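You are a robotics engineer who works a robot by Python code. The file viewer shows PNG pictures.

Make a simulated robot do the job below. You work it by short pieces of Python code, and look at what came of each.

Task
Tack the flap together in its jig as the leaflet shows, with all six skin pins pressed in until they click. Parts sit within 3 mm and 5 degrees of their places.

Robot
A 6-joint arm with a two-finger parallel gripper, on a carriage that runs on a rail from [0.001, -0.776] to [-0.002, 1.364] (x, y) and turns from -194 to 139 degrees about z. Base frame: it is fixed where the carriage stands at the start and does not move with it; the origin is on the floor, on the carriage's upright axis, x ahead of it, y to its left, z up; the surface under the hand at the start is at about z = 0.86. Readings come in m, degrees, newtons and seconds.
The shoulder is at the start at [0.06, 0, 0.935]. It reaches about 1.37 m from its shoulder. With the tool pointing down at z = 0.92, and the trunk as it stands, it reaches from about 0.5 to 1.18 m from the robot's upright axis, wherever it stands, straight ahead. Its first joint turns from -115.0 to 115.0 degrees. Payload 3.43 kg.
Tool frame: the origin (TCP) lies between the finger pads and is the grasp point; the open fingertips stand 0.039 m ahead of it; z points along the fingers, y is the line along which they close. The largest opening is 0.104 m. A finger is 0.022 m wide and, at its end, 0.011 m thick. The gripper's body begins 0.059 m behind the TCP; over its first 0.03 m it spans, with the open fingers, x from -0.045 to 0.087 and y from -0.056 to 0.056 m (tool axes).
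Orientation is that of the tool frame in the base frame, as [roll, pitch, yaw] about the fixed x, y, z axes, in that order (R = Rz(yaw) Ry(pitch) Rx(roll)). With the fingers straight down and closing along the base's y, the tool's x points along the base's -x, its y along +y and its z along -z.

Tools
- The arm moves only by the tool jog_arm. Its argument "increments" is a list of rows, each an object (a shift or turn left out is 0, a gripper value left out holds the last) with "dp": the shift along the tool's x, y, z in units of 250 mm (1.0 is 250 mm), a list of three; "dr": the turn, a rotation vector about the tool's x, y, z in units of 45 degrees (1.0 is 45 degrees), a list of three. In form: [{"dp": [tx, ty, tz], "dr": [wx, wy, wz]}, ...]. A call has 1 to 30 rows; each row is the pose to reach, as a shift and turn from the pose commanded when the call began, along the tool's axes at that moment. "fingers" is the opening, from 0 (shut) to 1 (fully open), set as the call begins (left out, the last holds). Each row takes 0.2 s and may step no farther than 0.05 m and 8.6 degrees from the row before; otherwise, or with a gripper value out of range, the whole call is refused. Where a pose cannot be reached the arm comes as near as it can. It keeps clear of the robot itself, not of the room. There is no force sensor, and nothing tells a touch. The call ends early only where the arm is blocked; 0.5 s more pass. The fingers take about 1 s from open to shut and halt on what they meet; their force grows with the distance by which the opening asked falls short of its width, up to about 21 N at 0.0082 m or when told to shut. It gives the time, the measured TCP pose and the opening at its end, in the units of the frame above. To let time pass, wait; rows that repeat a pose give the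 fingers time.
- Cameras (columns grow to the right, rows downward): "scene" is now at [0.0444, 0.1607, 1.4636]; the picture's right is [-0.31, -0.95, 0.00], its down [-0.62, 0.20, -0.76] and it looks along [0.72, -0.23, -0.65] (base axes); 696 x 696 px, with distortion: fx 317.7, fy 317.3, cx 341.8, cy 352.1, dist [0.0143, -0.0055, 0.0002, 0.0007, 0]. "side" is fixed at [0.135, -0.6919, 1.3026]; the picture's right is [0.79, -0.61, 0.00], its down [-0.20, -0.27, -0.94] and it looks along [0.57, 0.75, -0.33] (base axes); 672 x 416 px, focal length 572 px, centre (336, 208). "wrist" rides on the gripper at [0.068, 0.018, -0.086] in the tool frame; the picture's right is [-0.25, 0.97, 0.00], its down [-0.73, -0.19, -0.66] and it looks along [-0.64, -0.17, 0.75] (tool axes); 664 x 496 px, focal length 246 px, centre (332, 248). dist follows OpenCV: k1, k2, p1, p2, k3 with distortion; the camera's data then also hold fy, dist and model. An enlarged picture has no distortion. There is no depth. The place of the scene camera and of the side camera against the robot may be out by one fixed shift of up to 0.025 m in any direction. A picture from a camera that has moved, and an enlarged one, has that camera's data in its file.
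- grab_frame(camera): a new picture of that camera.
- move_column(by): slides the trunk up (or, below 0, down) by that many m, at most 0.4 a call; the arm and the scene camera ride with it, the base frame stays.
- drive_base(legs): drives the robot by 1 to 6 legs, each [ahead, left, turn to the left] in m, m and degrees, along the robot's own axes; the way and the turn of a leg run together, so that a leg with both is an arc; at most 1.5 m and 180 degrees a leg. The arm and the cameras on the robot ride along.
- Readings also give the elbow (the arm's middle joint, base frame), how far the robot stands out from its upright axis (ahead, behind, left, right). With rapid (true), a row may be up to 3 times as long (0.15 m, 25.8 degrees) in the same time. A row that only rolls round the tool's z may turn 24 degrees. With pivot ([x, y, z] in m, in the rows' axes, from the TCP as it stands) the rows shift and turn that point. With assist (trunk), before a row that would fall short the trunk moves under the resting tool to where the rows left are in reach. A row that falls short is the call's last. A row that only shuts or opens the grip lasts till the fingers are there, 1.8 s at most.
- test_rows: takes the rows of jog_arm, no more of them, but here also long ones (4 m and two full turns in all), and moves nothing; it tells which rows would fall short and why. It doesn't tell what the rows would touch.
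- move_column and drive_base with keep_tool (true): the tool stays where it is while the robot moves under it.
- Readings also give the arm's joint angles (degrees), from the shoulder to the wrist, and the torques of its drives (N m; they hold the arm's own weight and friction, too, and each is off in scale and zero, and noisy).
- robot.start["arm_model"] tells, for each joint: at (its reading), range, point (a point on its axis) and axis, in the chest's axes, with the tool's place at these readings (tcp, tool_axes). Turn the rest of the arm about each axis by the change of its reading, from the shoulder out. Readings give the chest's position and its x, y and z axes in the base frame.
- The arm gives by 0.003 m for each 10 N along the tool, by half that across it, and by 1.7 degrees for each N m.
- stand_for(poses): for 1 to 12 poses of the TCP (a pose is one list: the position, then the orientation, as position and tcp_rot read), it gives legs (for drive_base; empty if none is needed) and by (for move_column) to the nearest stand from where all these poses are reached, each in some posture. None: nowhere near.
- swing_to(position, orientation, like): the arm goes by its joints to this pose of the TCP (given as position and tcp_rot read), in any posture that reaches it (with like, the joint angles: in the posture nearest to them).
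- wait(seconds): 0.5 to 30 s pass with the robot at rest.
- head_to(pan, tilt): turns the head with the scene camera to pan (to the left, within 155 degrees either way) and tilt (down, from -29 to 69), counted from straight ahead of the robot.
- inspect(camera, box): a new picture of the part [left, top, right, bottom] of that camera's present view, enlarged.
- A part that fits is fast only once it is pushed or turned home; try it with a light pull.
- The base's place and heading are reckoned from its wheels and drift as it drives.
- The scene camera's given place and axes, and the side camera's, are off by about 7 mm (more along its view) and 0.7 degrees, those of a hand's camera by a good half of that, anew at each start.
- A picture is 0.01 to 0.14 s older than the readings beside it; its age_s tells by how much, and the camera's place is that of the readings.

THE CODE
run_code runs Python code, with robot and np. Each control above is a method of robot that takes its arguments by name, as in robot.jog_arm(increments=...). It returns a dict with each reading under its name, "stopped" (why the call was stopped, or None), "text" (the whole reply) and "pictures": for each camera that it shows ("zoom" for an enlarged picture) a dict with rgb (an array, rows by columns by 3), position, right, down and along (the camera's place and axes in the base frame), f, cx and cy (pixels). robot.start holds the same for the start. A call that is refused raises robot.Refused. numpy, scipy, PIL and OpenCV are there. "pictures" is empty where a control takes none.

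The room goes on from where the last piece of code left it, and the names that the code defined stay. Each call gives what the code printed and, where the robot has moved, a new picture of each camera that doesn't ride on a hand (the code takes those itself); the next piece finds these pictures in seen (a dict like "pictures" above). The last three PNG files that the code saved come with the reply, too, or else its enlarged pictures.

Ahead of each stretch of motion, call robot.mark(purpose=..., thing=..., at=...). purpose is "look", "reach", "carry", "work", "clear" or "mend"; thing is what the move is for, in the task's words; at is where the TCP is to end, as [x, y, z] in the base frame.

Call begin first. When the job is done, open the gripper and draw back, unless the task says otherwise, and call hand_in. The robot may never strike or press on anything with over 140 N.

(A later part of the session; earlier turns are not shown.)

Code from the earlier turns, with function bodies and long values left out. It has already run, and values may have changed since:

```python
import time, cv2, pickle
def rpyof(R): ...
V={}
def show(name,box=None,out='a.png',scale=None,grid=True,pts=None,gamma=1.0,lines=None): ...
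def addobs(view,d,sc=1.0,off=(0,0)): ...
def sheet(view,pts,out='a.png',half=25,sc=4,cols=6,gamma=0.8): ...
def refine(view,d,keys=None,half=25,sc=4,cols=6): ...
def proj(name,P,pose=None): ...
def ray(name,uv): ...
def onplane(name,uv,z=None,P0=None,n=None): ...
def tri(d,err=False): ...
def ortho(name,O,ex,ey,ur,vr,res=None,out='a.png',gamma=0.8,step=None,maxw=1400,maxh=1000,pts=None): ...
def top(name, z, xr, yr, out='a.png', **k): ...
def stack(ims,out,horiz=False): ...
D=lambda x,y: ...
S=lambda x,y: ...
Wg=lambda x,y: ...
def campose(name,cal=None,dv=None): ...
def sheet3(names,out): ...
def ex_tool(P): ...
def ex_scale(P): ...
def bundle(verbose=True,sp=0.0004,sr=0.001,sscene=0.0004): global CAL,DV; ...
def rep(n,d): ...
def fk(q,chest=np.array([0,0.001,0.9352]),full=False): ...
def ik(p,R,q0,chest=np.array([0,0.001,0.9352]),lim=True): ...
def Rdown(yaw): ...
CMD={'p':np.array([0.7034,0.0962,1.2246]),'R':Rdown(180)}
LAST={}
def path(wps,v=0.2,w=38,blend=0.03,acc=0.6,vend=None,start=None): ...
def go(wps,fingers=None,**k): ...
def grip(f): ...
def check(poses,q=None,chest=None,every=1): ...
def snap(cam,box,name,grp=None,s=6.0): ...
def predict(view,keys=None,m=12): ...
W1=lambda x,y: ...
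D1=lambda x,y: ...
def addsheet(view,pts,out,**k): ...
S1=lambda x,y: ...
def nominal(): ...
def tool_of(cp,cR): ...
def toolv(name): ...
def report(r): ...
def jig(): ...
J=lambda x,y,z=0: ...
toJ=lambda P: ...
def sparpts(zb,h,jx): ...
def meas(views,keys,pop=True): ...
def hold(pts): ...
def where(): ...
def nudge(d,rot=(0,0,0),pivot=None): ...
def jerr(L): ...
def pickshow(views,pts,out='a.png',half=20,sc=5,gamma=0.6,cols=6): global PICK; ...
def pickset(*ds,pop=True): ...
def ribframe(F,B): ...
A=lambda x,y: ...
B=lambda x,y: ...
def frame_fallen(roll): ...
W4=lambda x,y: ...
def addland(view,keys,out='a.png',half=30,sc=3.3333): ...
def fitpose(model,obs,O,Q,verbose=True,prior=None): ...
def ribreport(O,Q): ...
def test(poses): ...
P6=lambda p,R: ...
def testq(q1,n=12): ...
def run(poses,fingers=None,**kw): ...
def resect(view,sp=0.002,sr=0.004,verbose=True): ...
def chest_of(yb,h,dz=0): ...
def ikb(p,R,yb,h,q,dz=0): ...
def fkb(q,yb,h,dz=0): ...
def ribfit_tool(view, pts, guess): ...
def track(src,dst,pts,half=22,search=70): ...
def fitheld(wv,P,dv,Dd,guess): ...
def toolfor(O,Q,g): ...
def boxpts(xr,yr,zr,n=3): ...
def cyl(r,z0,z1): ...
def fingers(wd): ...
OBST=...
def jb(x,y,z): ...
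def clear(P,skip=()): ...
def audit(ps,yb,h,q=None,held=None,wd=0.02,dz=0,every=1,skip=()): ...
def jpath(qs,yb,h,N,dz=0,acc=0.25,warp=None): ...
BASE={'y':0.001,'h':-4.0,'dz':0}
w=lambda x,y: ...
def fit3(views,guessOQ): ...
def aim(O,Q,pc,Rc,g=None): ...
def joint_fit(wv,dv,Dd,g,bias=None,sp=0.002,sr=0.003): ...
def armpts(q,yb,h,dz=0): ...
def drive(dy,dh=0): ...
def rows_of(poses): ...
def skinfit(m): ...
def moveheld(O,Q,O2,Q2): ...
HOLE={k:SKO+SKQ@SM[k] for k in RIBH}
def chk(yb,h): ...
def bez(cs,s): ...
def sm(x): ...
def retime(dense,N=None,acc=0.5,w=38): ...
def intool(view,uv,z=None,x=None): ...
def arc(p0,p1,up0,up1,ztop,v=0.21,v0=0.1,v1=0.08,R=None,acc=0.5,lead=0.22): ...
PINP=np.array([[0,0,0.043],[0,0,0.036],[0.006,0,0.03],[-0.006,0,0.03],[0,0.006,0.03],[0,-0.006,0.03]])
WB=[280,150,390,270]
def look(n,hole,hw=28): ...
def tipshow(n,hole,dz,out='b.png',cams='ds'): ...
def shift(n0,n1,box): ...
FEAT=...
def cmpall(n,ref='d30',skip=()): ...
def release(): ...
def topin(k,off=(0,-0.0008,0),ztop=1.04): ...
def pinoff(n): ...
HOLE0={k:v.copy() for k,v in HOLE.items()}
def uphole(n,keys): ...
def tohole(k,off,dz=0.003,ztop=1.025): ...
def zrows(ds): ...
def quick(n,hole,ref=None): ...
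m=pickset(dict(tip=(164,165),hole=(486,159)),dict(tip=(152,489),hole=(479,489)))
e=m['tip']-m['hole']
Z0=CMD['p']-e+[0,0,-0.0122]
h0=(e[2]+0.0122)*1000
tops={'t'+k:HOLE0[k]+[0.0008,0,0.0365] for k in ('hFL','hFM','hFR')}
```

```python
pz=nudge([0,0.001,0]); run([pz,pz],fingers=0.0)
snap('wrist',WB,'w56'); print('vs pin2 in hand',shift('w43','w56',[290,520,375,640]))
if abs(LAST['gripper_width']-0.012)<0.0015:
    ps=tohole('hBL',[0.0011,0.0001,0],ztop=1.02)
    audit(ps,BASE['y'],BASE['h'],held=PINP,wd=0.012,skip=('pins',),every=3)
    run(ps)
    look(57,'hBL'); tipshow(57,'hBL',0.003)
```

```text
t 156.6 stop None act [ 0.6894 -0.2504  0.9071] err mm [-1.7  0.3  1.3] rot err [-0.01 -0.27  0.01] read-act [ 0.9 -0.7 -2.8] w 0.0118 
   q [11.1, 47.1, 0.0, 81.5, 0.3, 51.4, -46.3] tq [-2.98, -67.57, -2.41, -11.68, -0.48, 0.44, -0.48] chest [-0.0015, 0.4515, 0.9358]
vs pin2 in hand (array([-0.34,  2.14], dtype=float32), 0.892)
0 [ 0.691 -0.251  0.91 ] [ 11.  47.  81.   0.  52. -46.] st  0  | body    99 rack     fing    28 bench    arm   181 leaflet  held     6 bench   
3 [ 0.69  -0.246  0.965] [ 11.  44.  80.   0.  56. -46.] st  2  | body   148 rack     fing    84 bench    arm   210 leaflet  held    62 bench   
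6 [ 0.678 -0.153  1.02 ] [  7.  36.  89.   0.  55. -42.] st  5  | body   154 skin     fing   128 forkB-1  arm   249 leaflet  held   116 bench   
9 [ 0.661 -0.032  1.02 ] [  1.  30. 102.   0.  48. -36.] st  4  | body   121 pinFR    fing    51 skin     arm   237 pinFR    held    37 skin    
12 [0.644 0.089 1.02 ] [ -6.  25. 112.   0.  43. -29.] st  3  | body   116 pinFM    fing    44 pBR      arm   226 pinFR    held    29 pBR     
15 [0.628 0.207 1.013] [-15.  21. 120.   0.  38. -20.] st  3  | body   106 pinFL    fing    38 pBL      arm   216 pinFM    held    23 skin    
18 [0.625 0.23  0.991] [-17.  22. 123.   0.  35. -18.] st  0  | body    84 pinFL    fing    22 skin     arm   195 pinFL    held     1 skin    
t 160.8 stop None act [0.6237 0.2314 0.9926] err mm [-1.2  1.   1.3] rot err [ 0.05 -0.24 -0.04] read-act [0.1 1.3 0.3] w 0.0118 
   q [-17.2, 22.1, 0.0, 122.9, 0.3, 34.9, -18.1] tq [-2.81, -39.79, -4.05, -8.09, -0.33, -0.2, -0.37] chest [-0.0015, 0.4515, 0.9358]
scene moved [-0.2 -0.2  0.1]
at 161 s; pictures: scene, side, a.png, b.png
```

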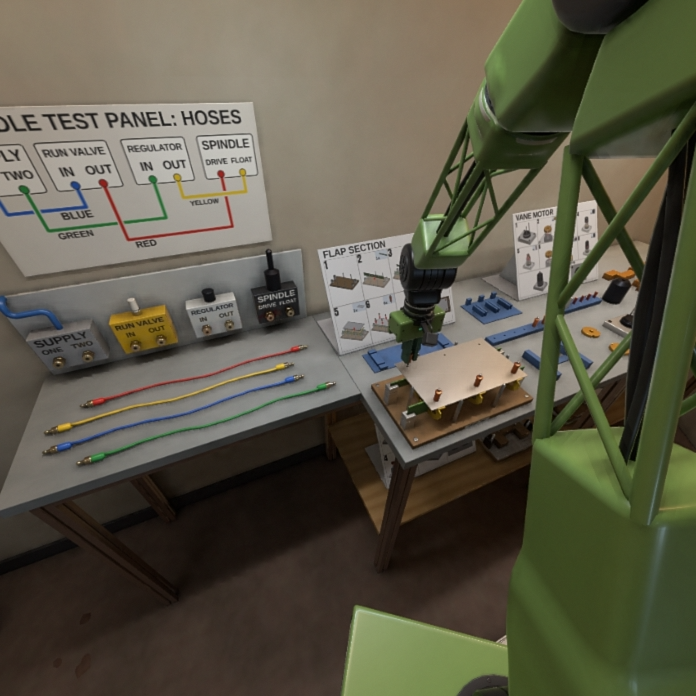

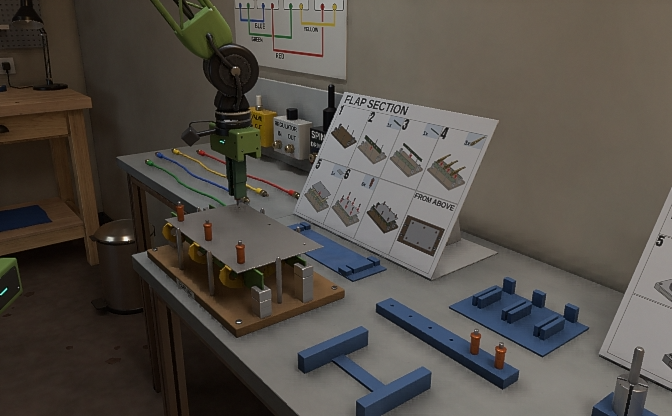

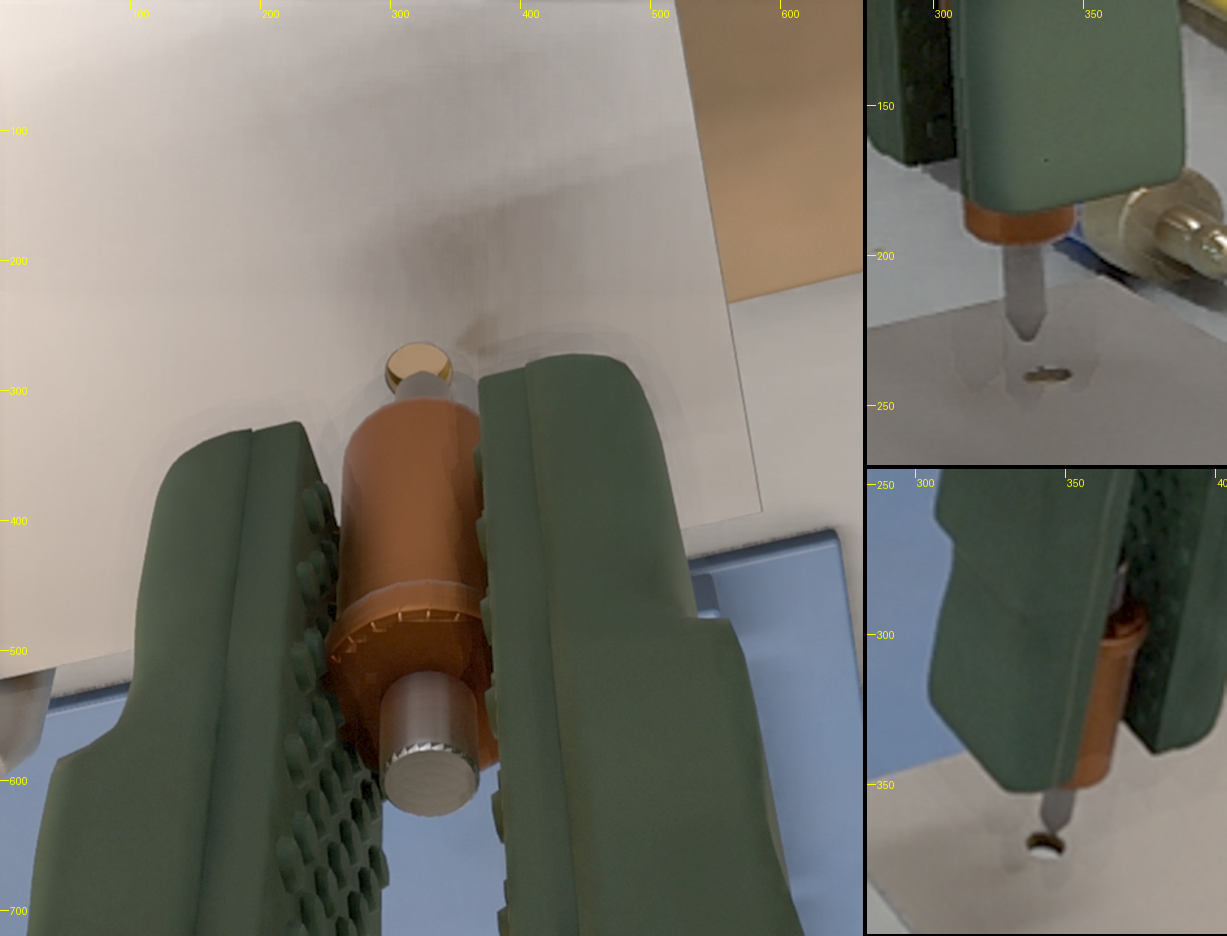

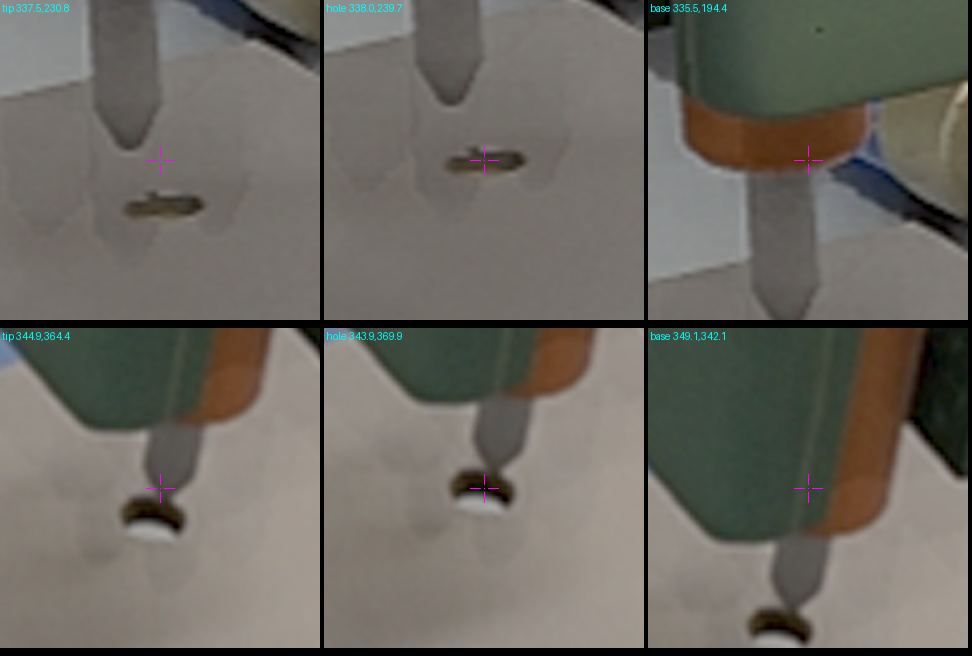

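```python
m=pickset(dict(tip=(128,146),hole=(485,159)),dict(tip=(168,492),hole=(482,492)))
e=m['tip']-m['hole']; print('tip-hole',e*1000)
Z0=CMD['p']-e+[0,0,-0.0122]
robot.mark(purpose='work',thing='skin pin',at=[float(x) for x in Z0])
REF='d55b'
FEAT.update(tFL=[215,55,260,100],tFM=[378,160,425,210],tFR=[572,290,625,340])
h0=(e[2]+0.0122)*1000
run(zrows([h0-1.0,13,9.5,6,3.5]))
quick(58,'hBL')
print('pin slip',shift('w57','w58',[290,520,375,640]))
show('d58b',[100,0,1150,620],gamma=0.7,scale=1.2,out='c.png')
```

```text
tip J [ 58.3626 101.9547  72.2958] [0.08 0.08]
hole J [ 60.2288 101.5672  67.9136] [0.19 0.19]
tip-hole [-1.8683  0.3771  4.3821]
t 162.0 stop None act [0.6253 0.2298 0.9797] err mm [-1.5 -0.2  1.5] rot err [0.09 0.03 0.07] read-act [-0.1  1.5  1.7] w 0.0118 
   q [-17.2, 23.0, 0.0, 123.2, 0.3, 33.7, -18.1] tq [-2.47, -35.06, -3.75, -7.9, -0.01, -0.55, -0.25] chest [-0.0018, 0.4516, 0.9359]
scene moved [-0.4 -0.1  0.2]
ribL ((-0.5099999904632568, -13.670000076293945), 0.83); ribM ((-0.4699999988079071, -13.670000076293945), 0.91); ribR ((-0.05999999865889549, -14.069999694824219), 0.94); sparF ((-2.049999952316284, 0.3100000023841858), 0.97); sparB ((-0.12999999523162842, -0.0), 0.99); hBM None; hBR ((0.9700000286102295, 3.5899999141693115), 0.97); hFM ((-0.3199999928474426, -12.199999809265137), 0.94); hFR ((0.6499999761581421, -12.470000267028809), 0.95); tFL None; tFM ((4.059999942779541, -12.260000228881836), 0.96); tFR ((-6.119999885559082, 21.299999237060547), 0.43); 
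pin slip (array([0.28, 1.05], dtype=float32), 0.993)
at 162 s; pictures: scene, side, a.png, b.png, c.png
```

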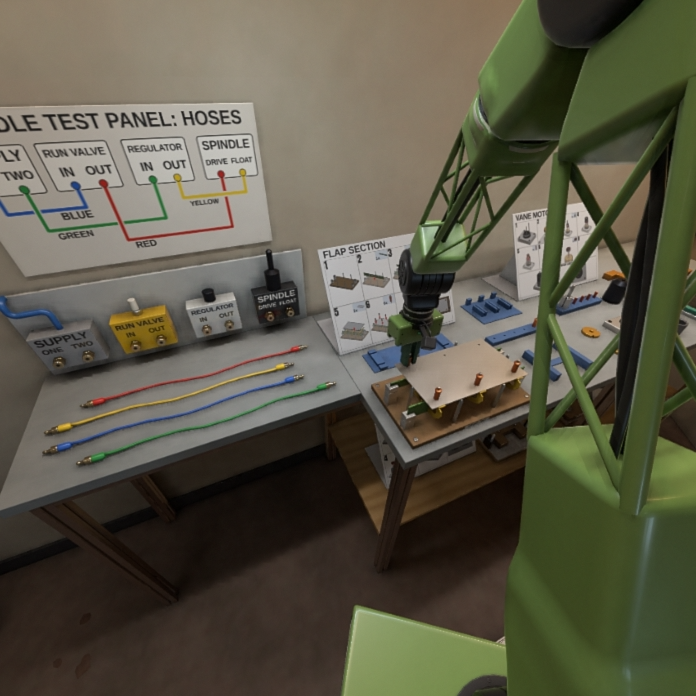

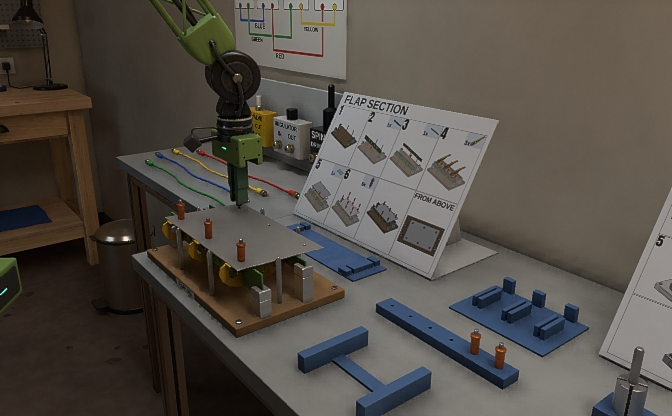

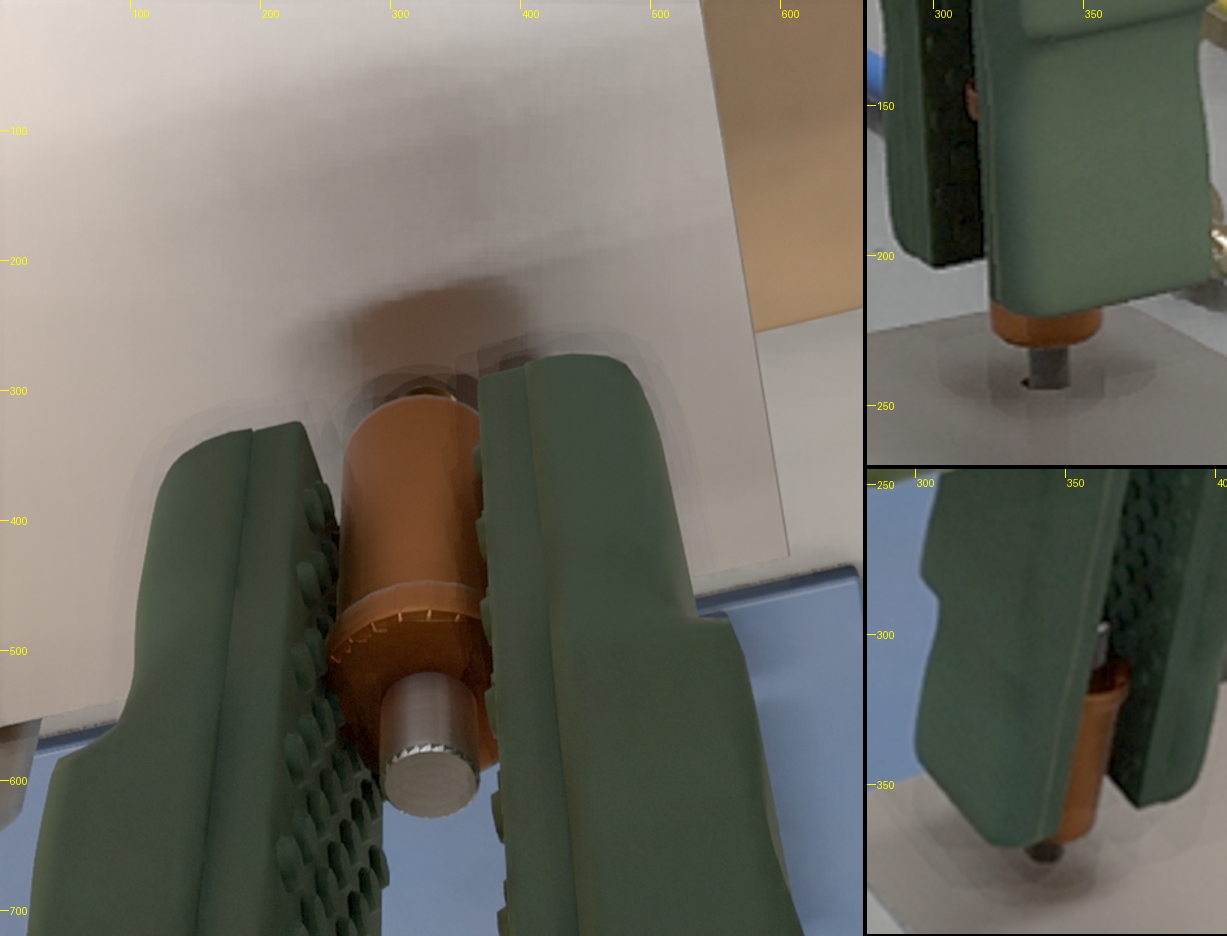

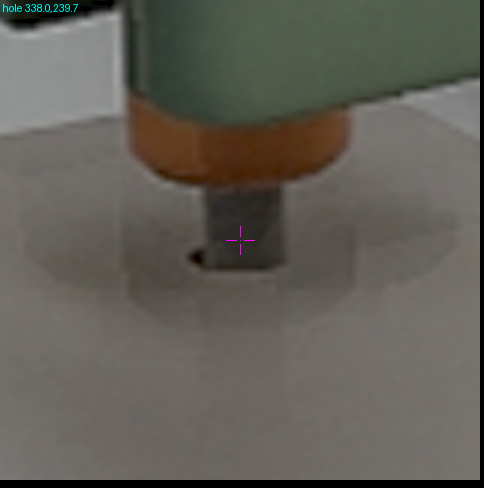

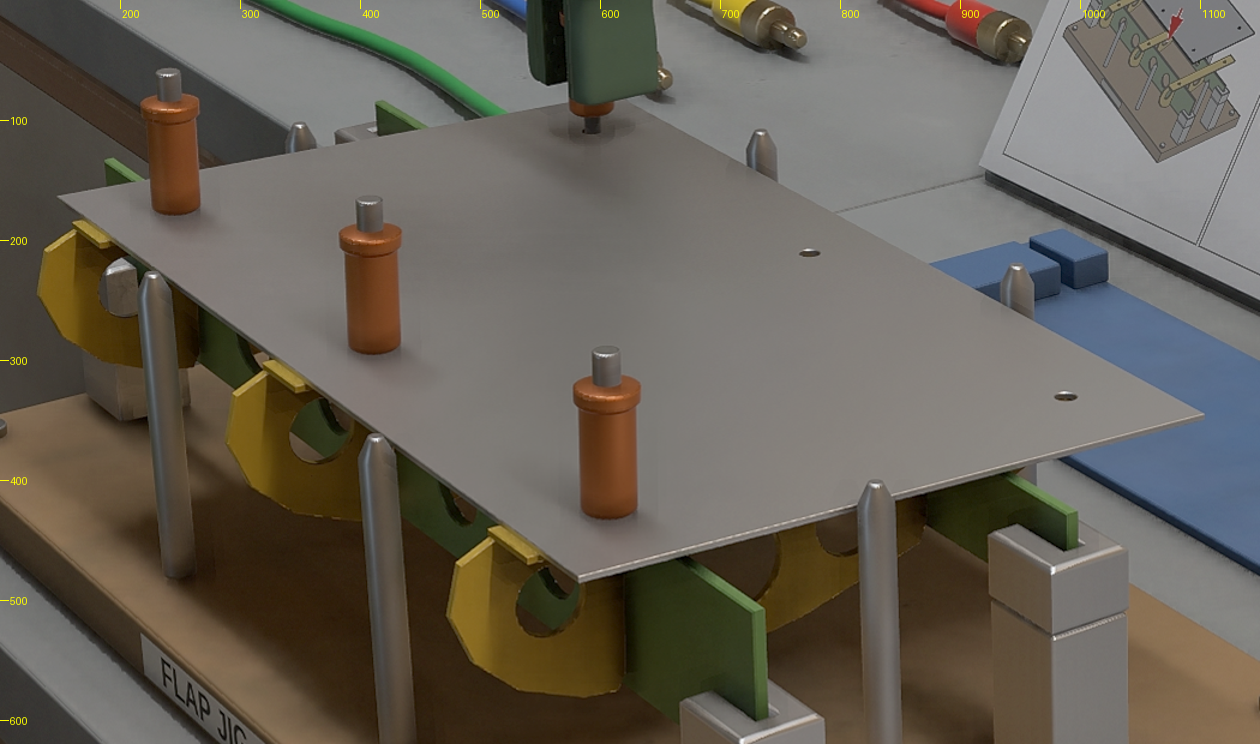

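```python
def tilt(n):
    out=[]
    for k in ('hFL','hFM','hFR'):
        b=FEAT['t'+k[1:]]; b=[b[0],b[1]+ (0),b[2],b[3]+25]
        T=V[REF]['rgb'][b[1]:b[3],b[0]:b[2]]; y0=max(0,b[1]-60); S=V[n]['rgb'][y0:b[3]+15,b[0]-20:b[2]+30]
        r=cv2.matchTemplate(S,T,cv2.TM_CCOEFF_NORMED); j,i=np.unravel_index(r.argmax(),r.shape)
        out.append((k,int(i-20),int(j+y0-b[1]),round(float(r.max()),2)))
    print('front pin tops px',out)
run(zrows([2.0]))
quick(59,'hBL'); tilt('d58b'); tilt('d59b')
print('pin slip',shift('w57','w59',[290,520,375,640]))
show('d59b',[100,0,1150,720],gamma=0.7,scale=1.2,out='c.png')
```

```text
t 162.6 stop None act [0.625  0.2319 0.98  ] err mm [-1.8  1.8  3.3] rot err [-0.17 -0.13 -0.06] read-act [ 1.2 -0.5 -0.6] w 0.0118 
   q [-17.3, 23.1, 0.0, 123.3, 0.0, 33.5, -17.7] tq [-4.53, -37.1, -3.18, -6.95, 0.27, -0.24, -0.45] chest [-0.0017, 0.4514, 0.9359]
scene moved [-0.4 -0.3  0.2]
ribL ((-0.7699999809265137, -15.5), 0.79); ribM ((-0.47999998927116394, -15.199999809265137), 0.9); ribR ((-0.029999999329447746, -15.199999809265137), 0.94); sparF ((-1.590000033378601, 0.10999999940395355), 0.97); sparB ((-0.14000000059604645, 0.029999999329447746), 0.99); hBM None; hBR None; hFM ((-0.2199999988079071, -13.489999771118164), 0.93); hFR ((0.6200000047683716, -13.470000267028809), 0.95); tFL None; tFM ((4.460000038146973, -13.5), 0.86); tFR ((-9.880000114440918, 4.03000020980835), 0.3); 
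front pin tops px [('hFL', 5, -12, 0.75), ('hFM', 4, -12, 0.95), ('hFR', 5, -13, 0.94)]
front pin tops px [('hFL', 6, -13, 0.71), ('hFM', 4, -14, 0.93), ('hFR', 6, -14, 0.93)]
pin slip (array([0.19, 1.12], dtype=float32), 0.994)
at 163 s; pictures: scene, side, a.png, b.png, c.png
```

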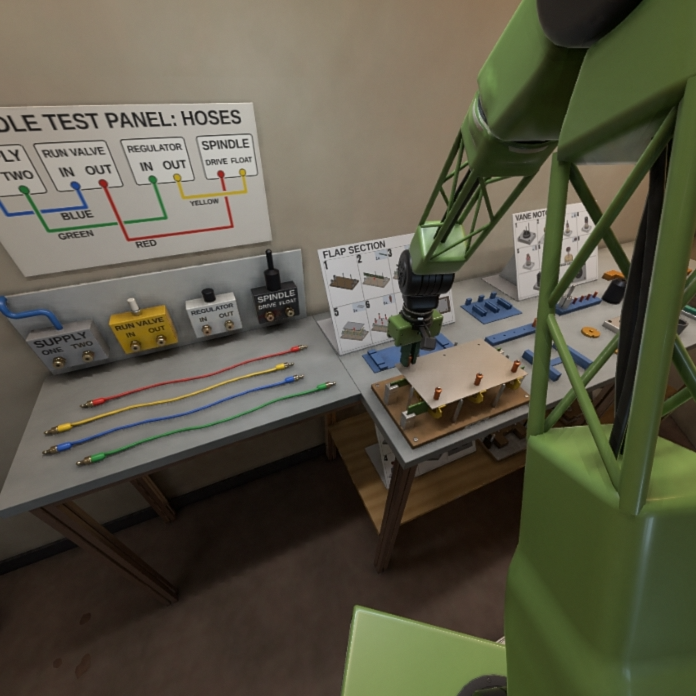

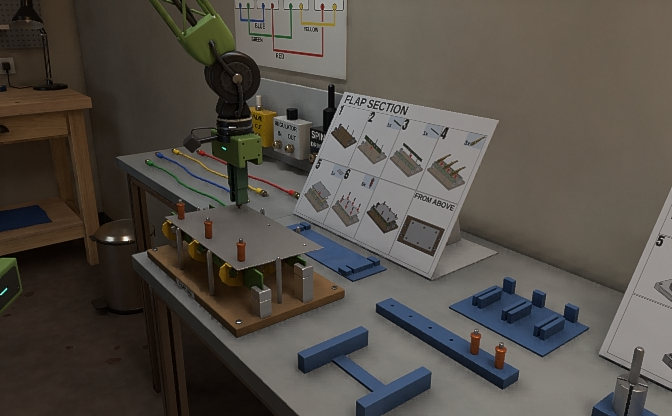

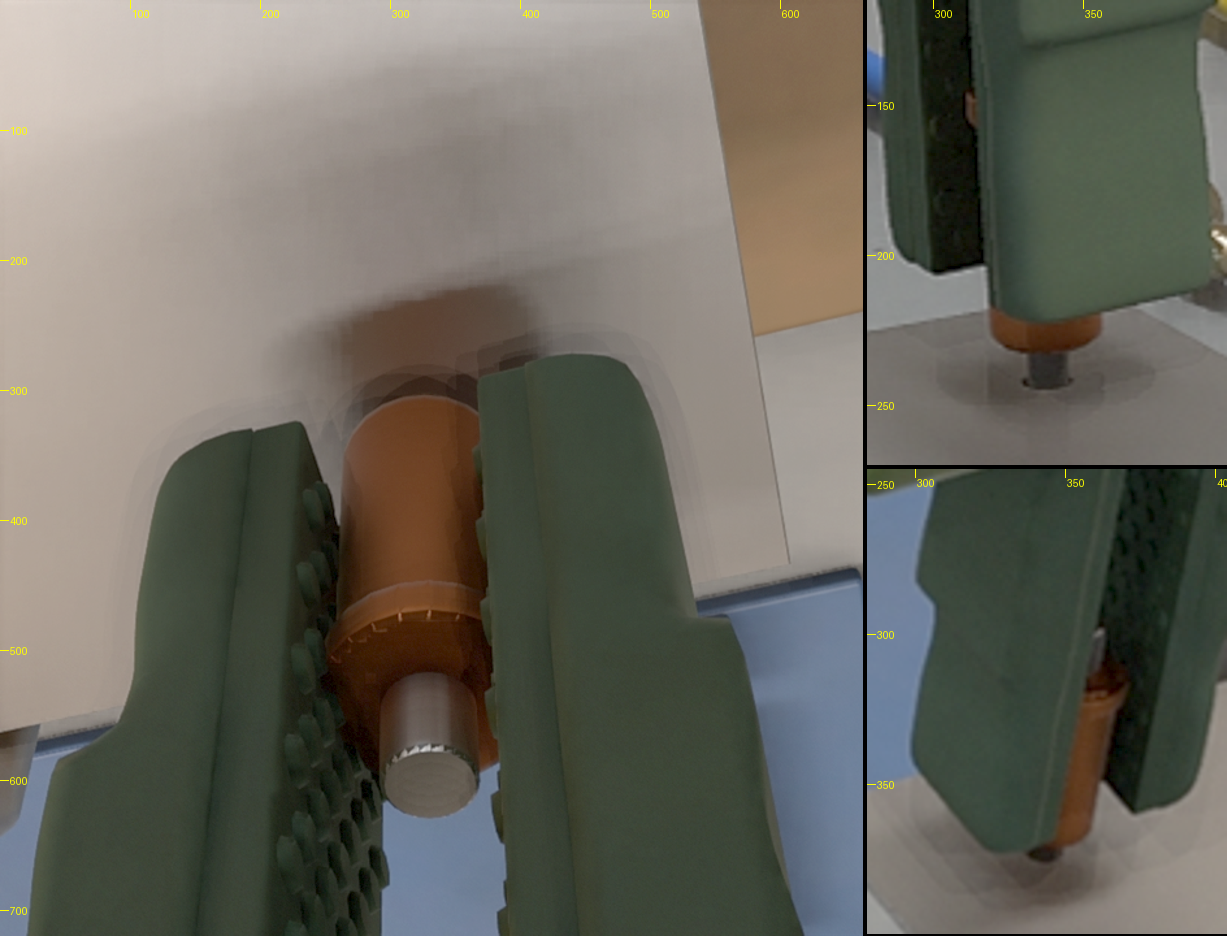

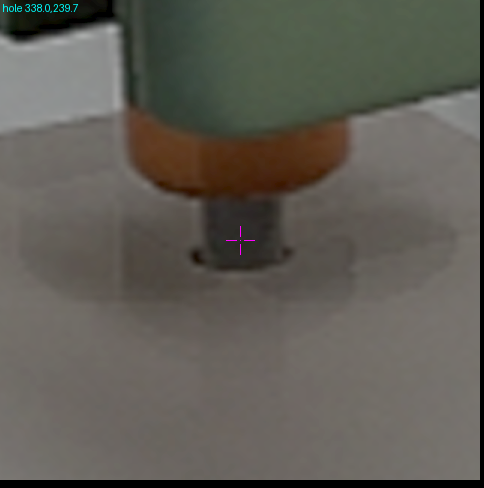

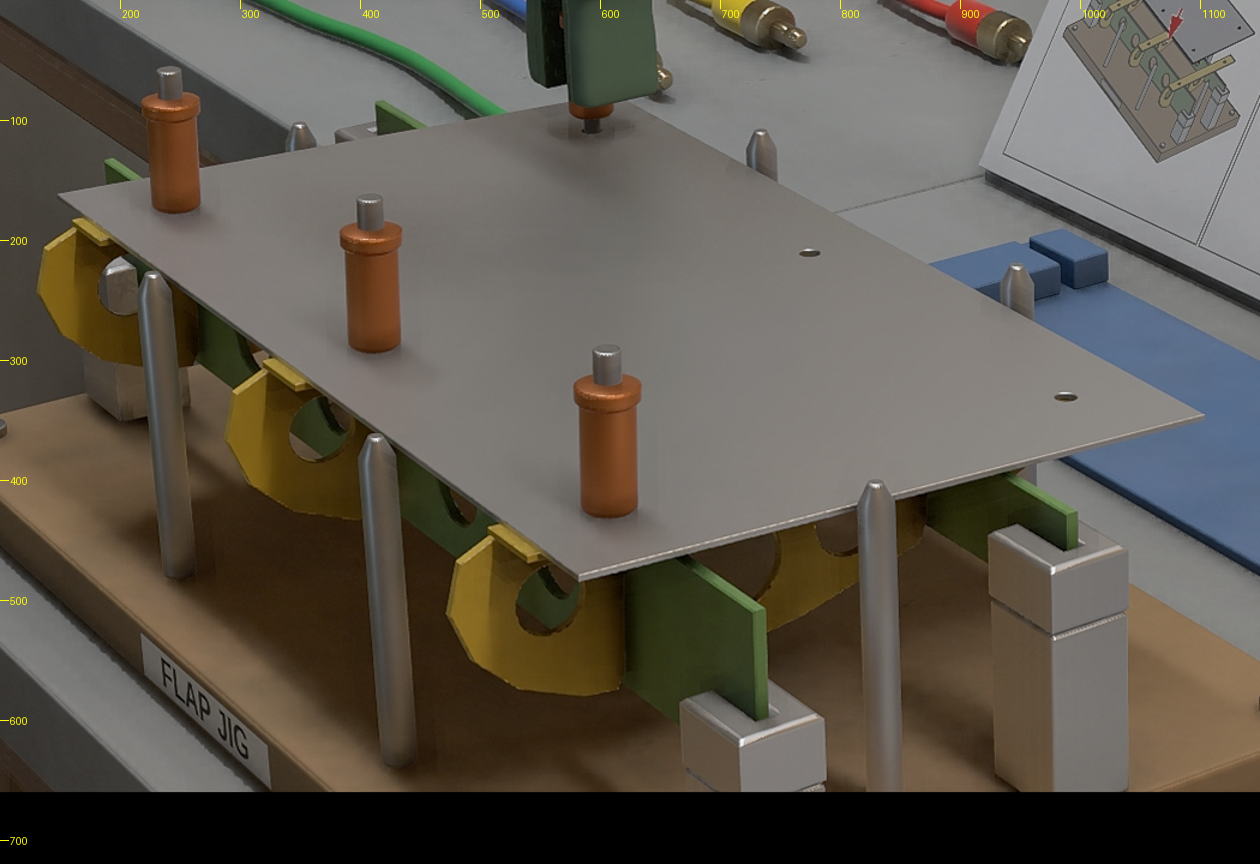

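```python
run(zrows([0.5,-1.0]))
quick(60,'hBL'); tilt('d60b')
print('pin slip',shift('w57','w60',[290,520,375,640]))
show('d60b',[100,0,1150,660],gamma=0.7,scale=1.2,out='c.png')
```

```text
t 163.3 stop None act [0.6269 0.2303 0.9787] err mm [0.1 0.3 5. ] rot err [ 0.05 -0.04 -0.03] read-act [-0.2  0.1 -0.3] w 0.0118 
   q [-17.2, 23.3, 0.0, 123.2, 0.2, 33.6, -18.0] tq [-2.33, -33.43, -3.68, -6.9, -0.02, -0.99, -0.38] chest [-0.0018, 0.4517, 0.9359]
scene moved [-0.7  0.1  0.2]
ribL ((-1.0299999713897705, -16.90999984741211), 0.81); ribM ((-0.6100000143051147, -16.559999465942383), 0.9); ribR ((-0.019999999552965164, -16.270000457763672), 0.94); sparF ((-1.6299999952316284, -0.009999999776482582), 0.97); sparB ((-0.1599999964237213, -0.009999999776482582), 0.99); hBM None; hBR None; hFM ((-0.46000000834465027, -14.59000015258789), 0.94); hFR ((0.6000000238418579, -14.479999542236328), 0.94); tFL None; tFM ((4.869999885559082, -14.699999809265137), 0.97); tFR ((-4.289999961853027, 19.1299991607666), 0.48); 
front pin tops px [('hFL', 6, -15, 0.65), ('hFM', 5, -15, 0.94), ('hFR', 6, -15, 0.93)]
pin slip (array([0.28, 1.16], dtype=float32), 0.992)
at 163 s; pictures: scene, side, a.png, b.png, c.png
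```

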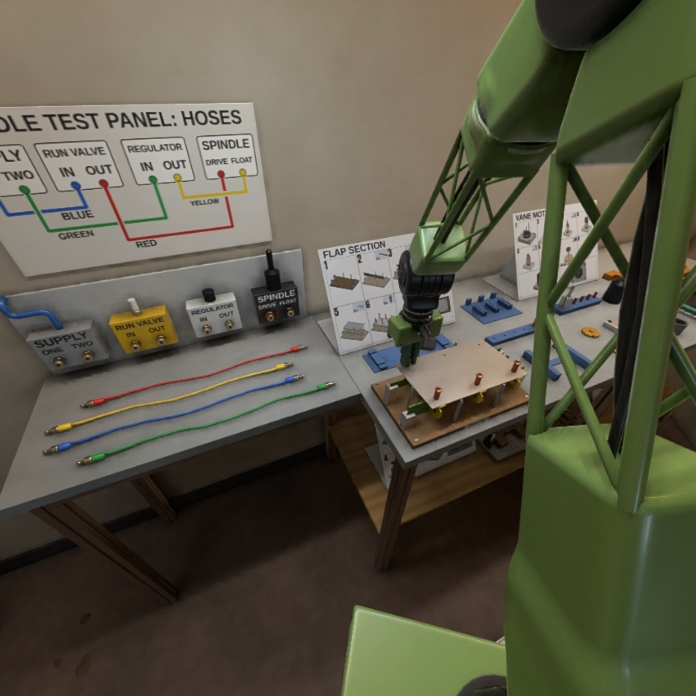

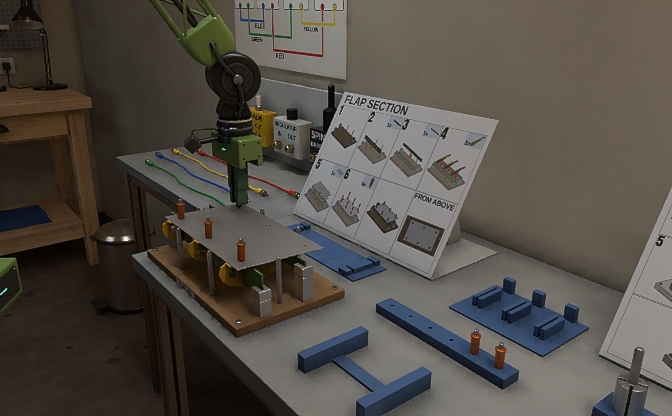

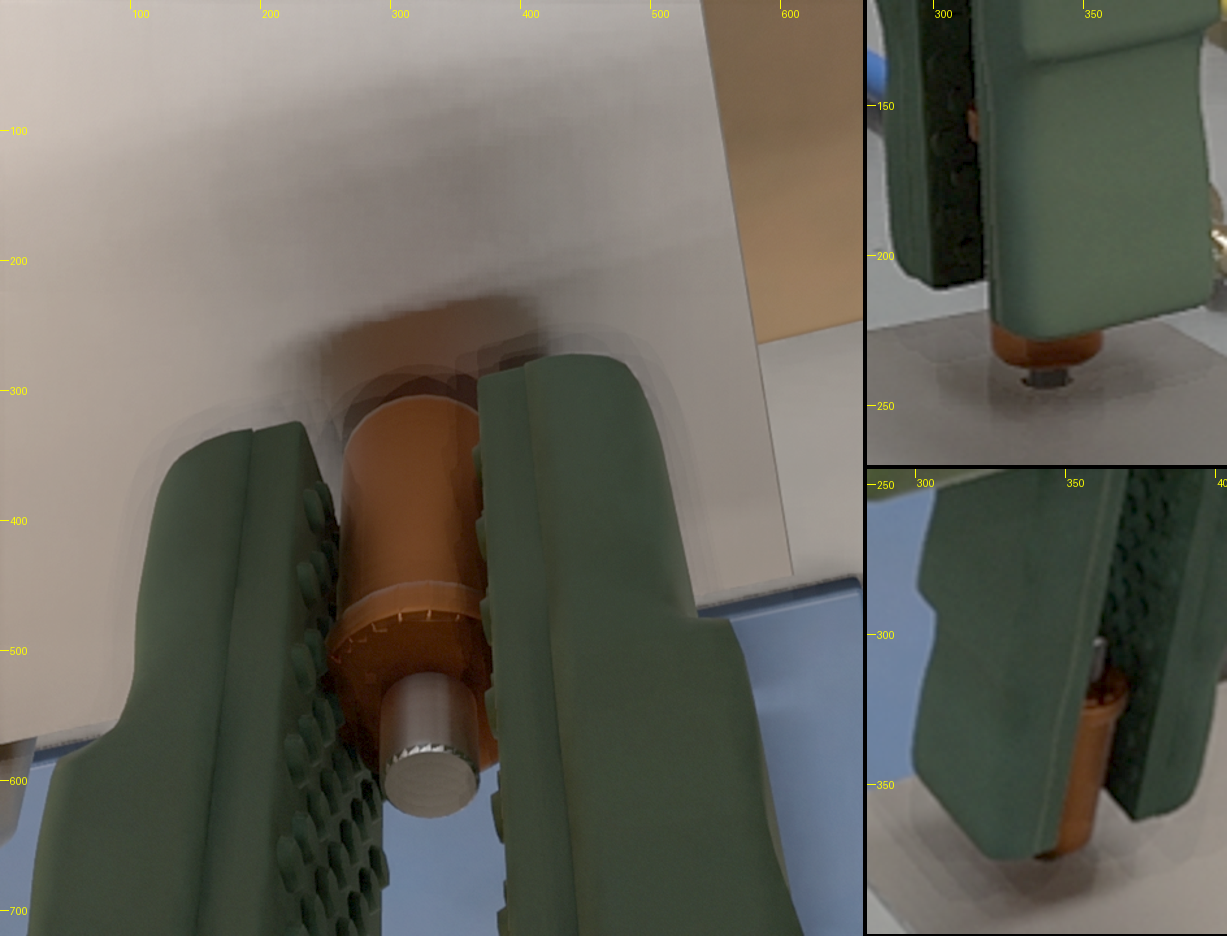

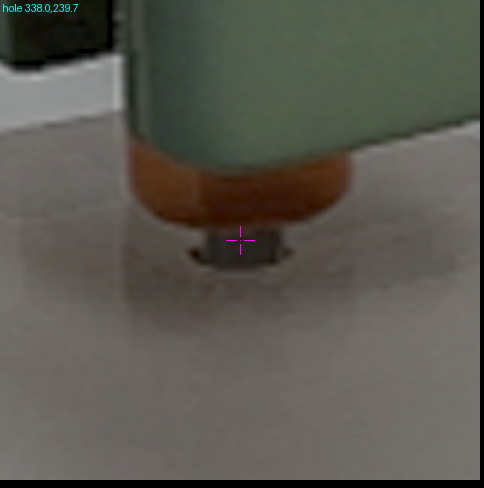

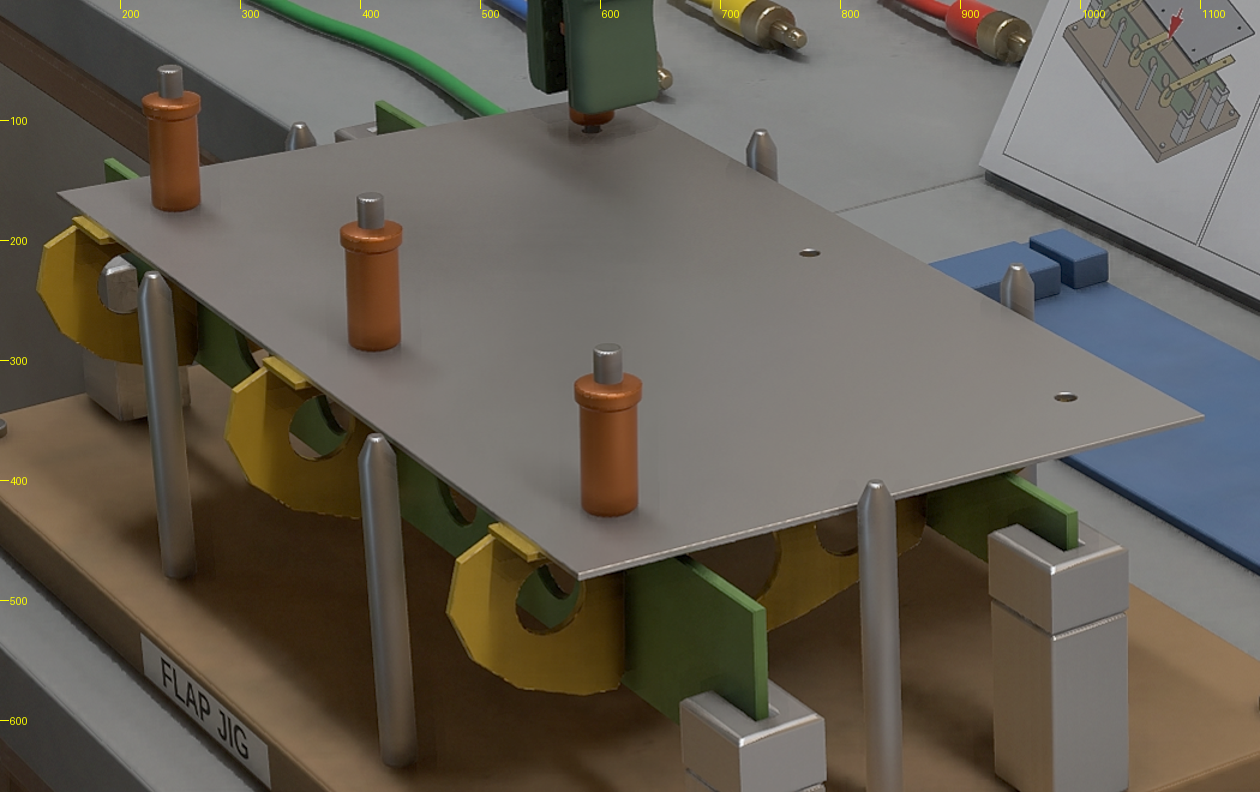

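```python
run(zrows([-3,-4.8]))
quick(61,'hBL'); tilt('d61b')
print('pin slip',shift('w57','w61',[290,520,375,640]))
show('d61b',[100,0,1150,660],gamma=0.7,scale=1.2,out='c.png')
```

```text
t 163.9 stop None act [0.6254 0.2308 0.9749] err mm [-1.3  0.7  4.9] rot err [-0.08 -0.2  -0.  ] read-act [ 0.   0.9 -0.9] w 0.0118 
   q [-17.2, 23.4, 0.0, 123.6, 0.2, 32.9, -18.0] tq [-3.53, -32.91, -1.75, -4.36, -0.19, -0.08, -0.32] chest [-0.0017, 0.4515, 0.9358]
scene moved [-0.6 -0.1  0.1]
ribL ((-1.0, -16.709999084472656), 0.81); ribM ((-0.33000001311302185, -17.6200008392334), 0.89); ribR ((0.44999998807907104, -18.6200008392334), 0.93); sparF ((-1.5299999713897705, 0.07999999821186066), 0.97); sparB ((-0.23999999463558197, -0.009999999776482582), 0.99); hBM None; hBR None; hFM ((0.27000001072883606, -15.199999809265137), 0.96); hFR ((1.4700000286102295, -16.510000228881836), 0.92); tFL None; tFM ((-9.050000190734863, 2.6500000953674316), 0.36); tFR ((-3.630000114440918, 16.739999771118164), 0.5); 
front pin tops px [('hFL', 5, -14, 0.65), ('hFM', 5, -16, 0.93), ('hFR', 8, -17, 0.92)]
pin slip (array([0.28, 1.17], dtype=float32), 0.992)
at 164 s; pictures: scene, side, a.png, b.png, c.png
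```

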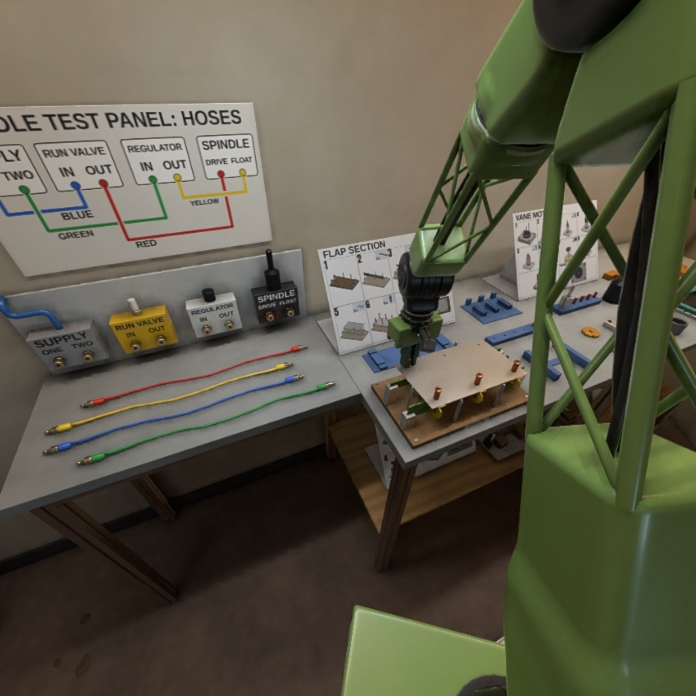

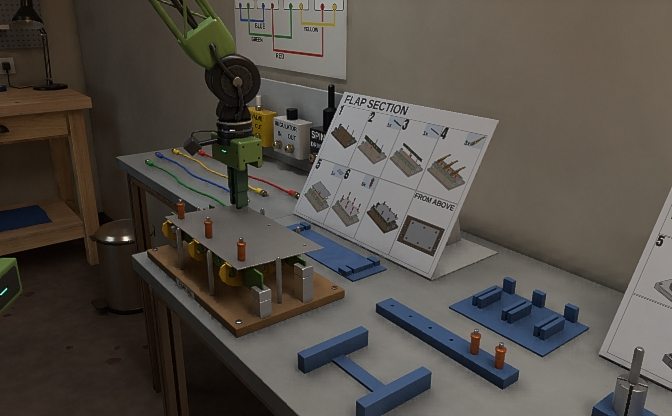

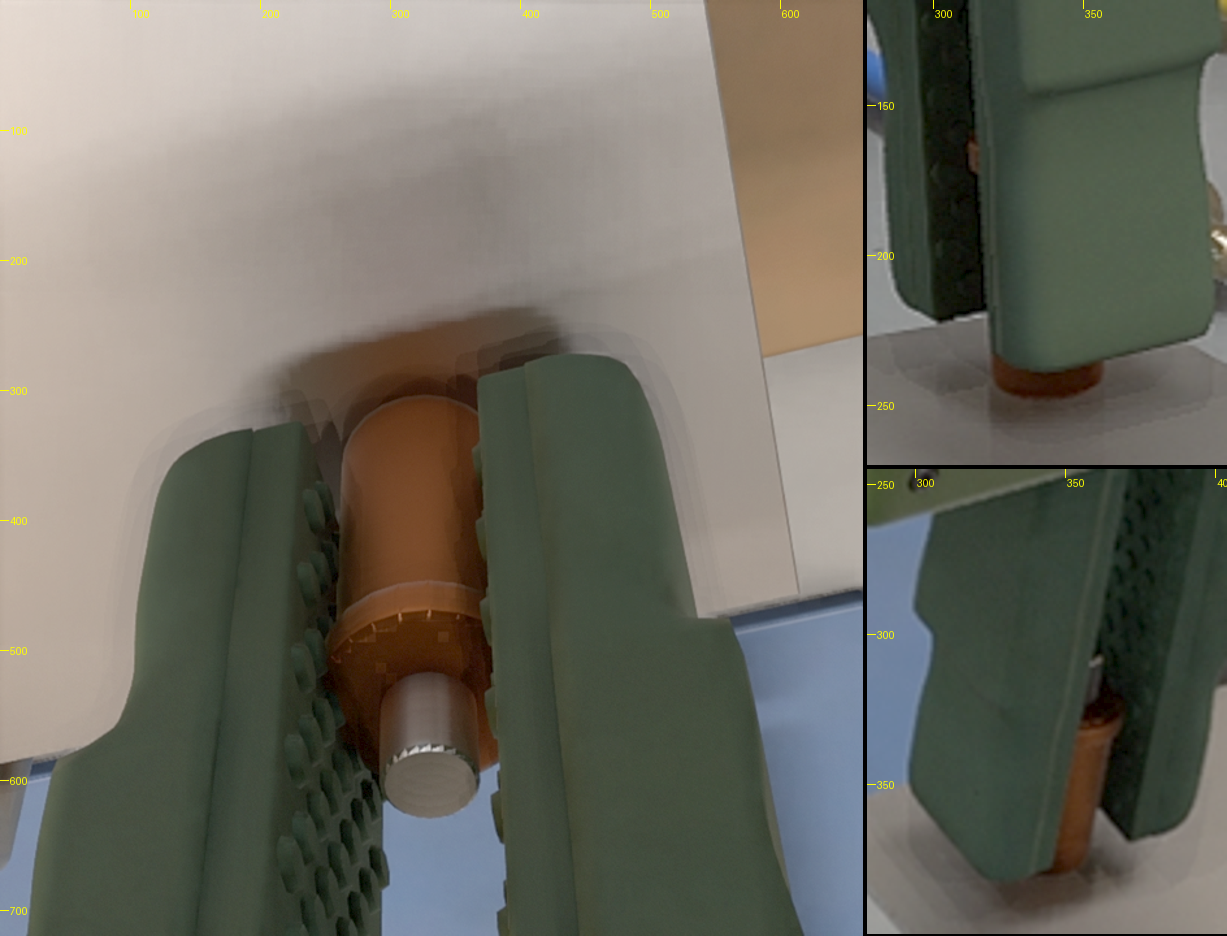

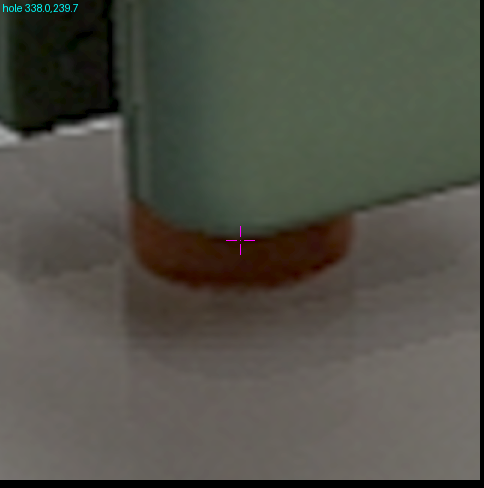

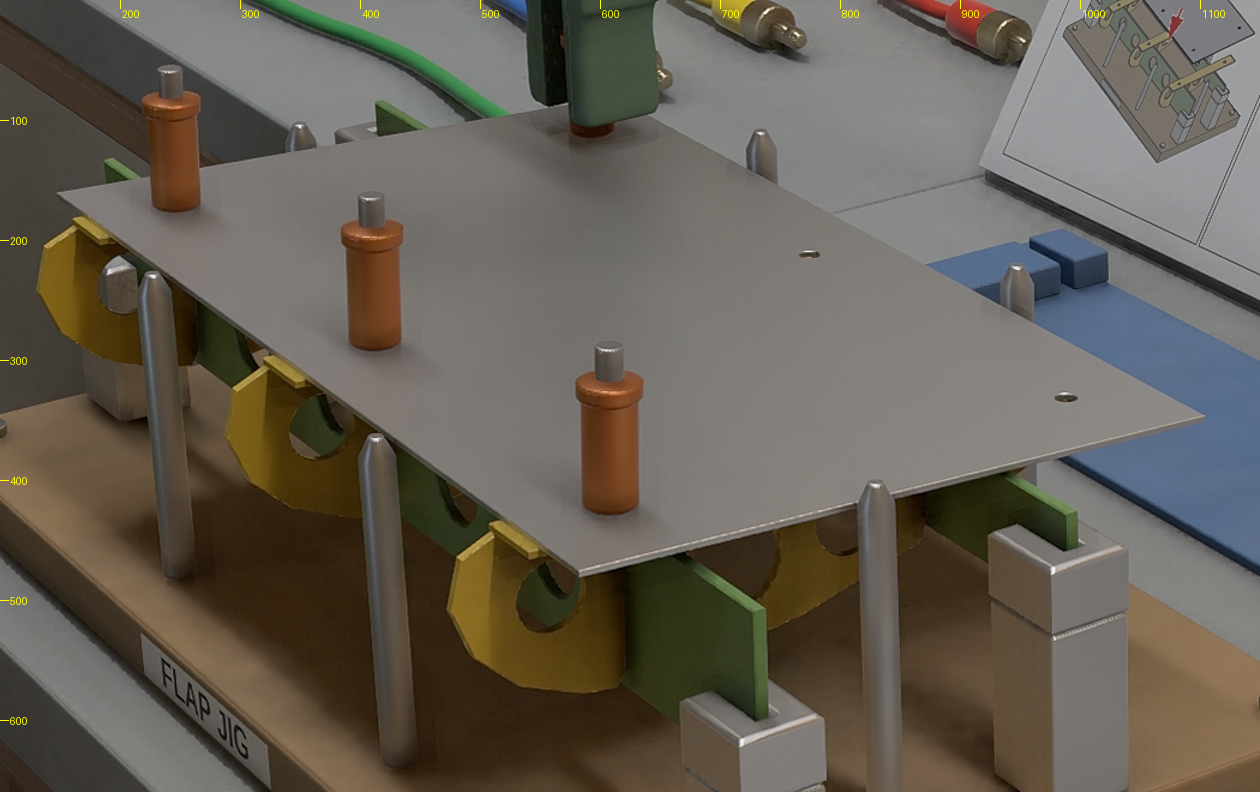

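```python
run(zrows([-6,-6.7]))
quick(62,'hBL'); tilt('d62b')
print('pin slip',shift('w57','w62',[290,520,375,640]),'wrist skin corner',shift('w61','w62',[570,420,660,500]),'side finger',shift('d61','d62',[315,205,395,242]))
show('d62b',[100,0,1150,660],gamma=0.7,scale=1.2,out='c.png')
```

```text
t 164.5 stop None act [0.6255 0.2308 0.9747] err mm [-1.2  0.8  6.7] rot err [-0.1  -0.08 -0.02] read-act [-0.   0.9 -0.8] w 0.0118 
   q [-17.2, 23.5, 0.0, 123.5, 0.1, 33.0, -17.9] tq [-4.84, -28.86, -2.33, -2.35, 0.44, 0.44, -0.5] chest [-0.0013, 0.4512, 0.9357]
scene moved [-0.9 -0.1  0.3]
ribL ((-1.0800000429153442, -16.75), 0.8); ribM ((-0.3400000035762787, -17.8799991607666), 0.89); ribR ((0.41999998688697815, -18.8799991607666), 0.94); sparF ((-1.4800000190734863, 0.05000000074505806), 0.97); sparB ((-0.20999999344348907, -0.019999999552965164), 0.99); hBM None; hBR None; hFM ((0.10000000149011612, -15.5600004196167), 0.95); hFR ((1.9199999570846558, -16.540000915527344), 0.96); tFL None; tFM ((-8.739999771118164, 2.369999885559082), 0.37); tFR ((-3.7100000381469727, 16.3799991607666), 0.52); 
front pin tops px [('hFL', 6, -15, 0.65), ('hFM', 5, -16, 0.94), ('hFR', 8, -17, 0.91)]
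pin slip (array([0.23, 1.37], dtype=float32), 0.987) wrist skin corner (array([0.47, 1.82], dtype=float32), 0.985) side finger (array([0.34, 0.34], dtype=float32), 0.974)
at 165 s; pictures: scene, side, a.png, b.png, c.png
```

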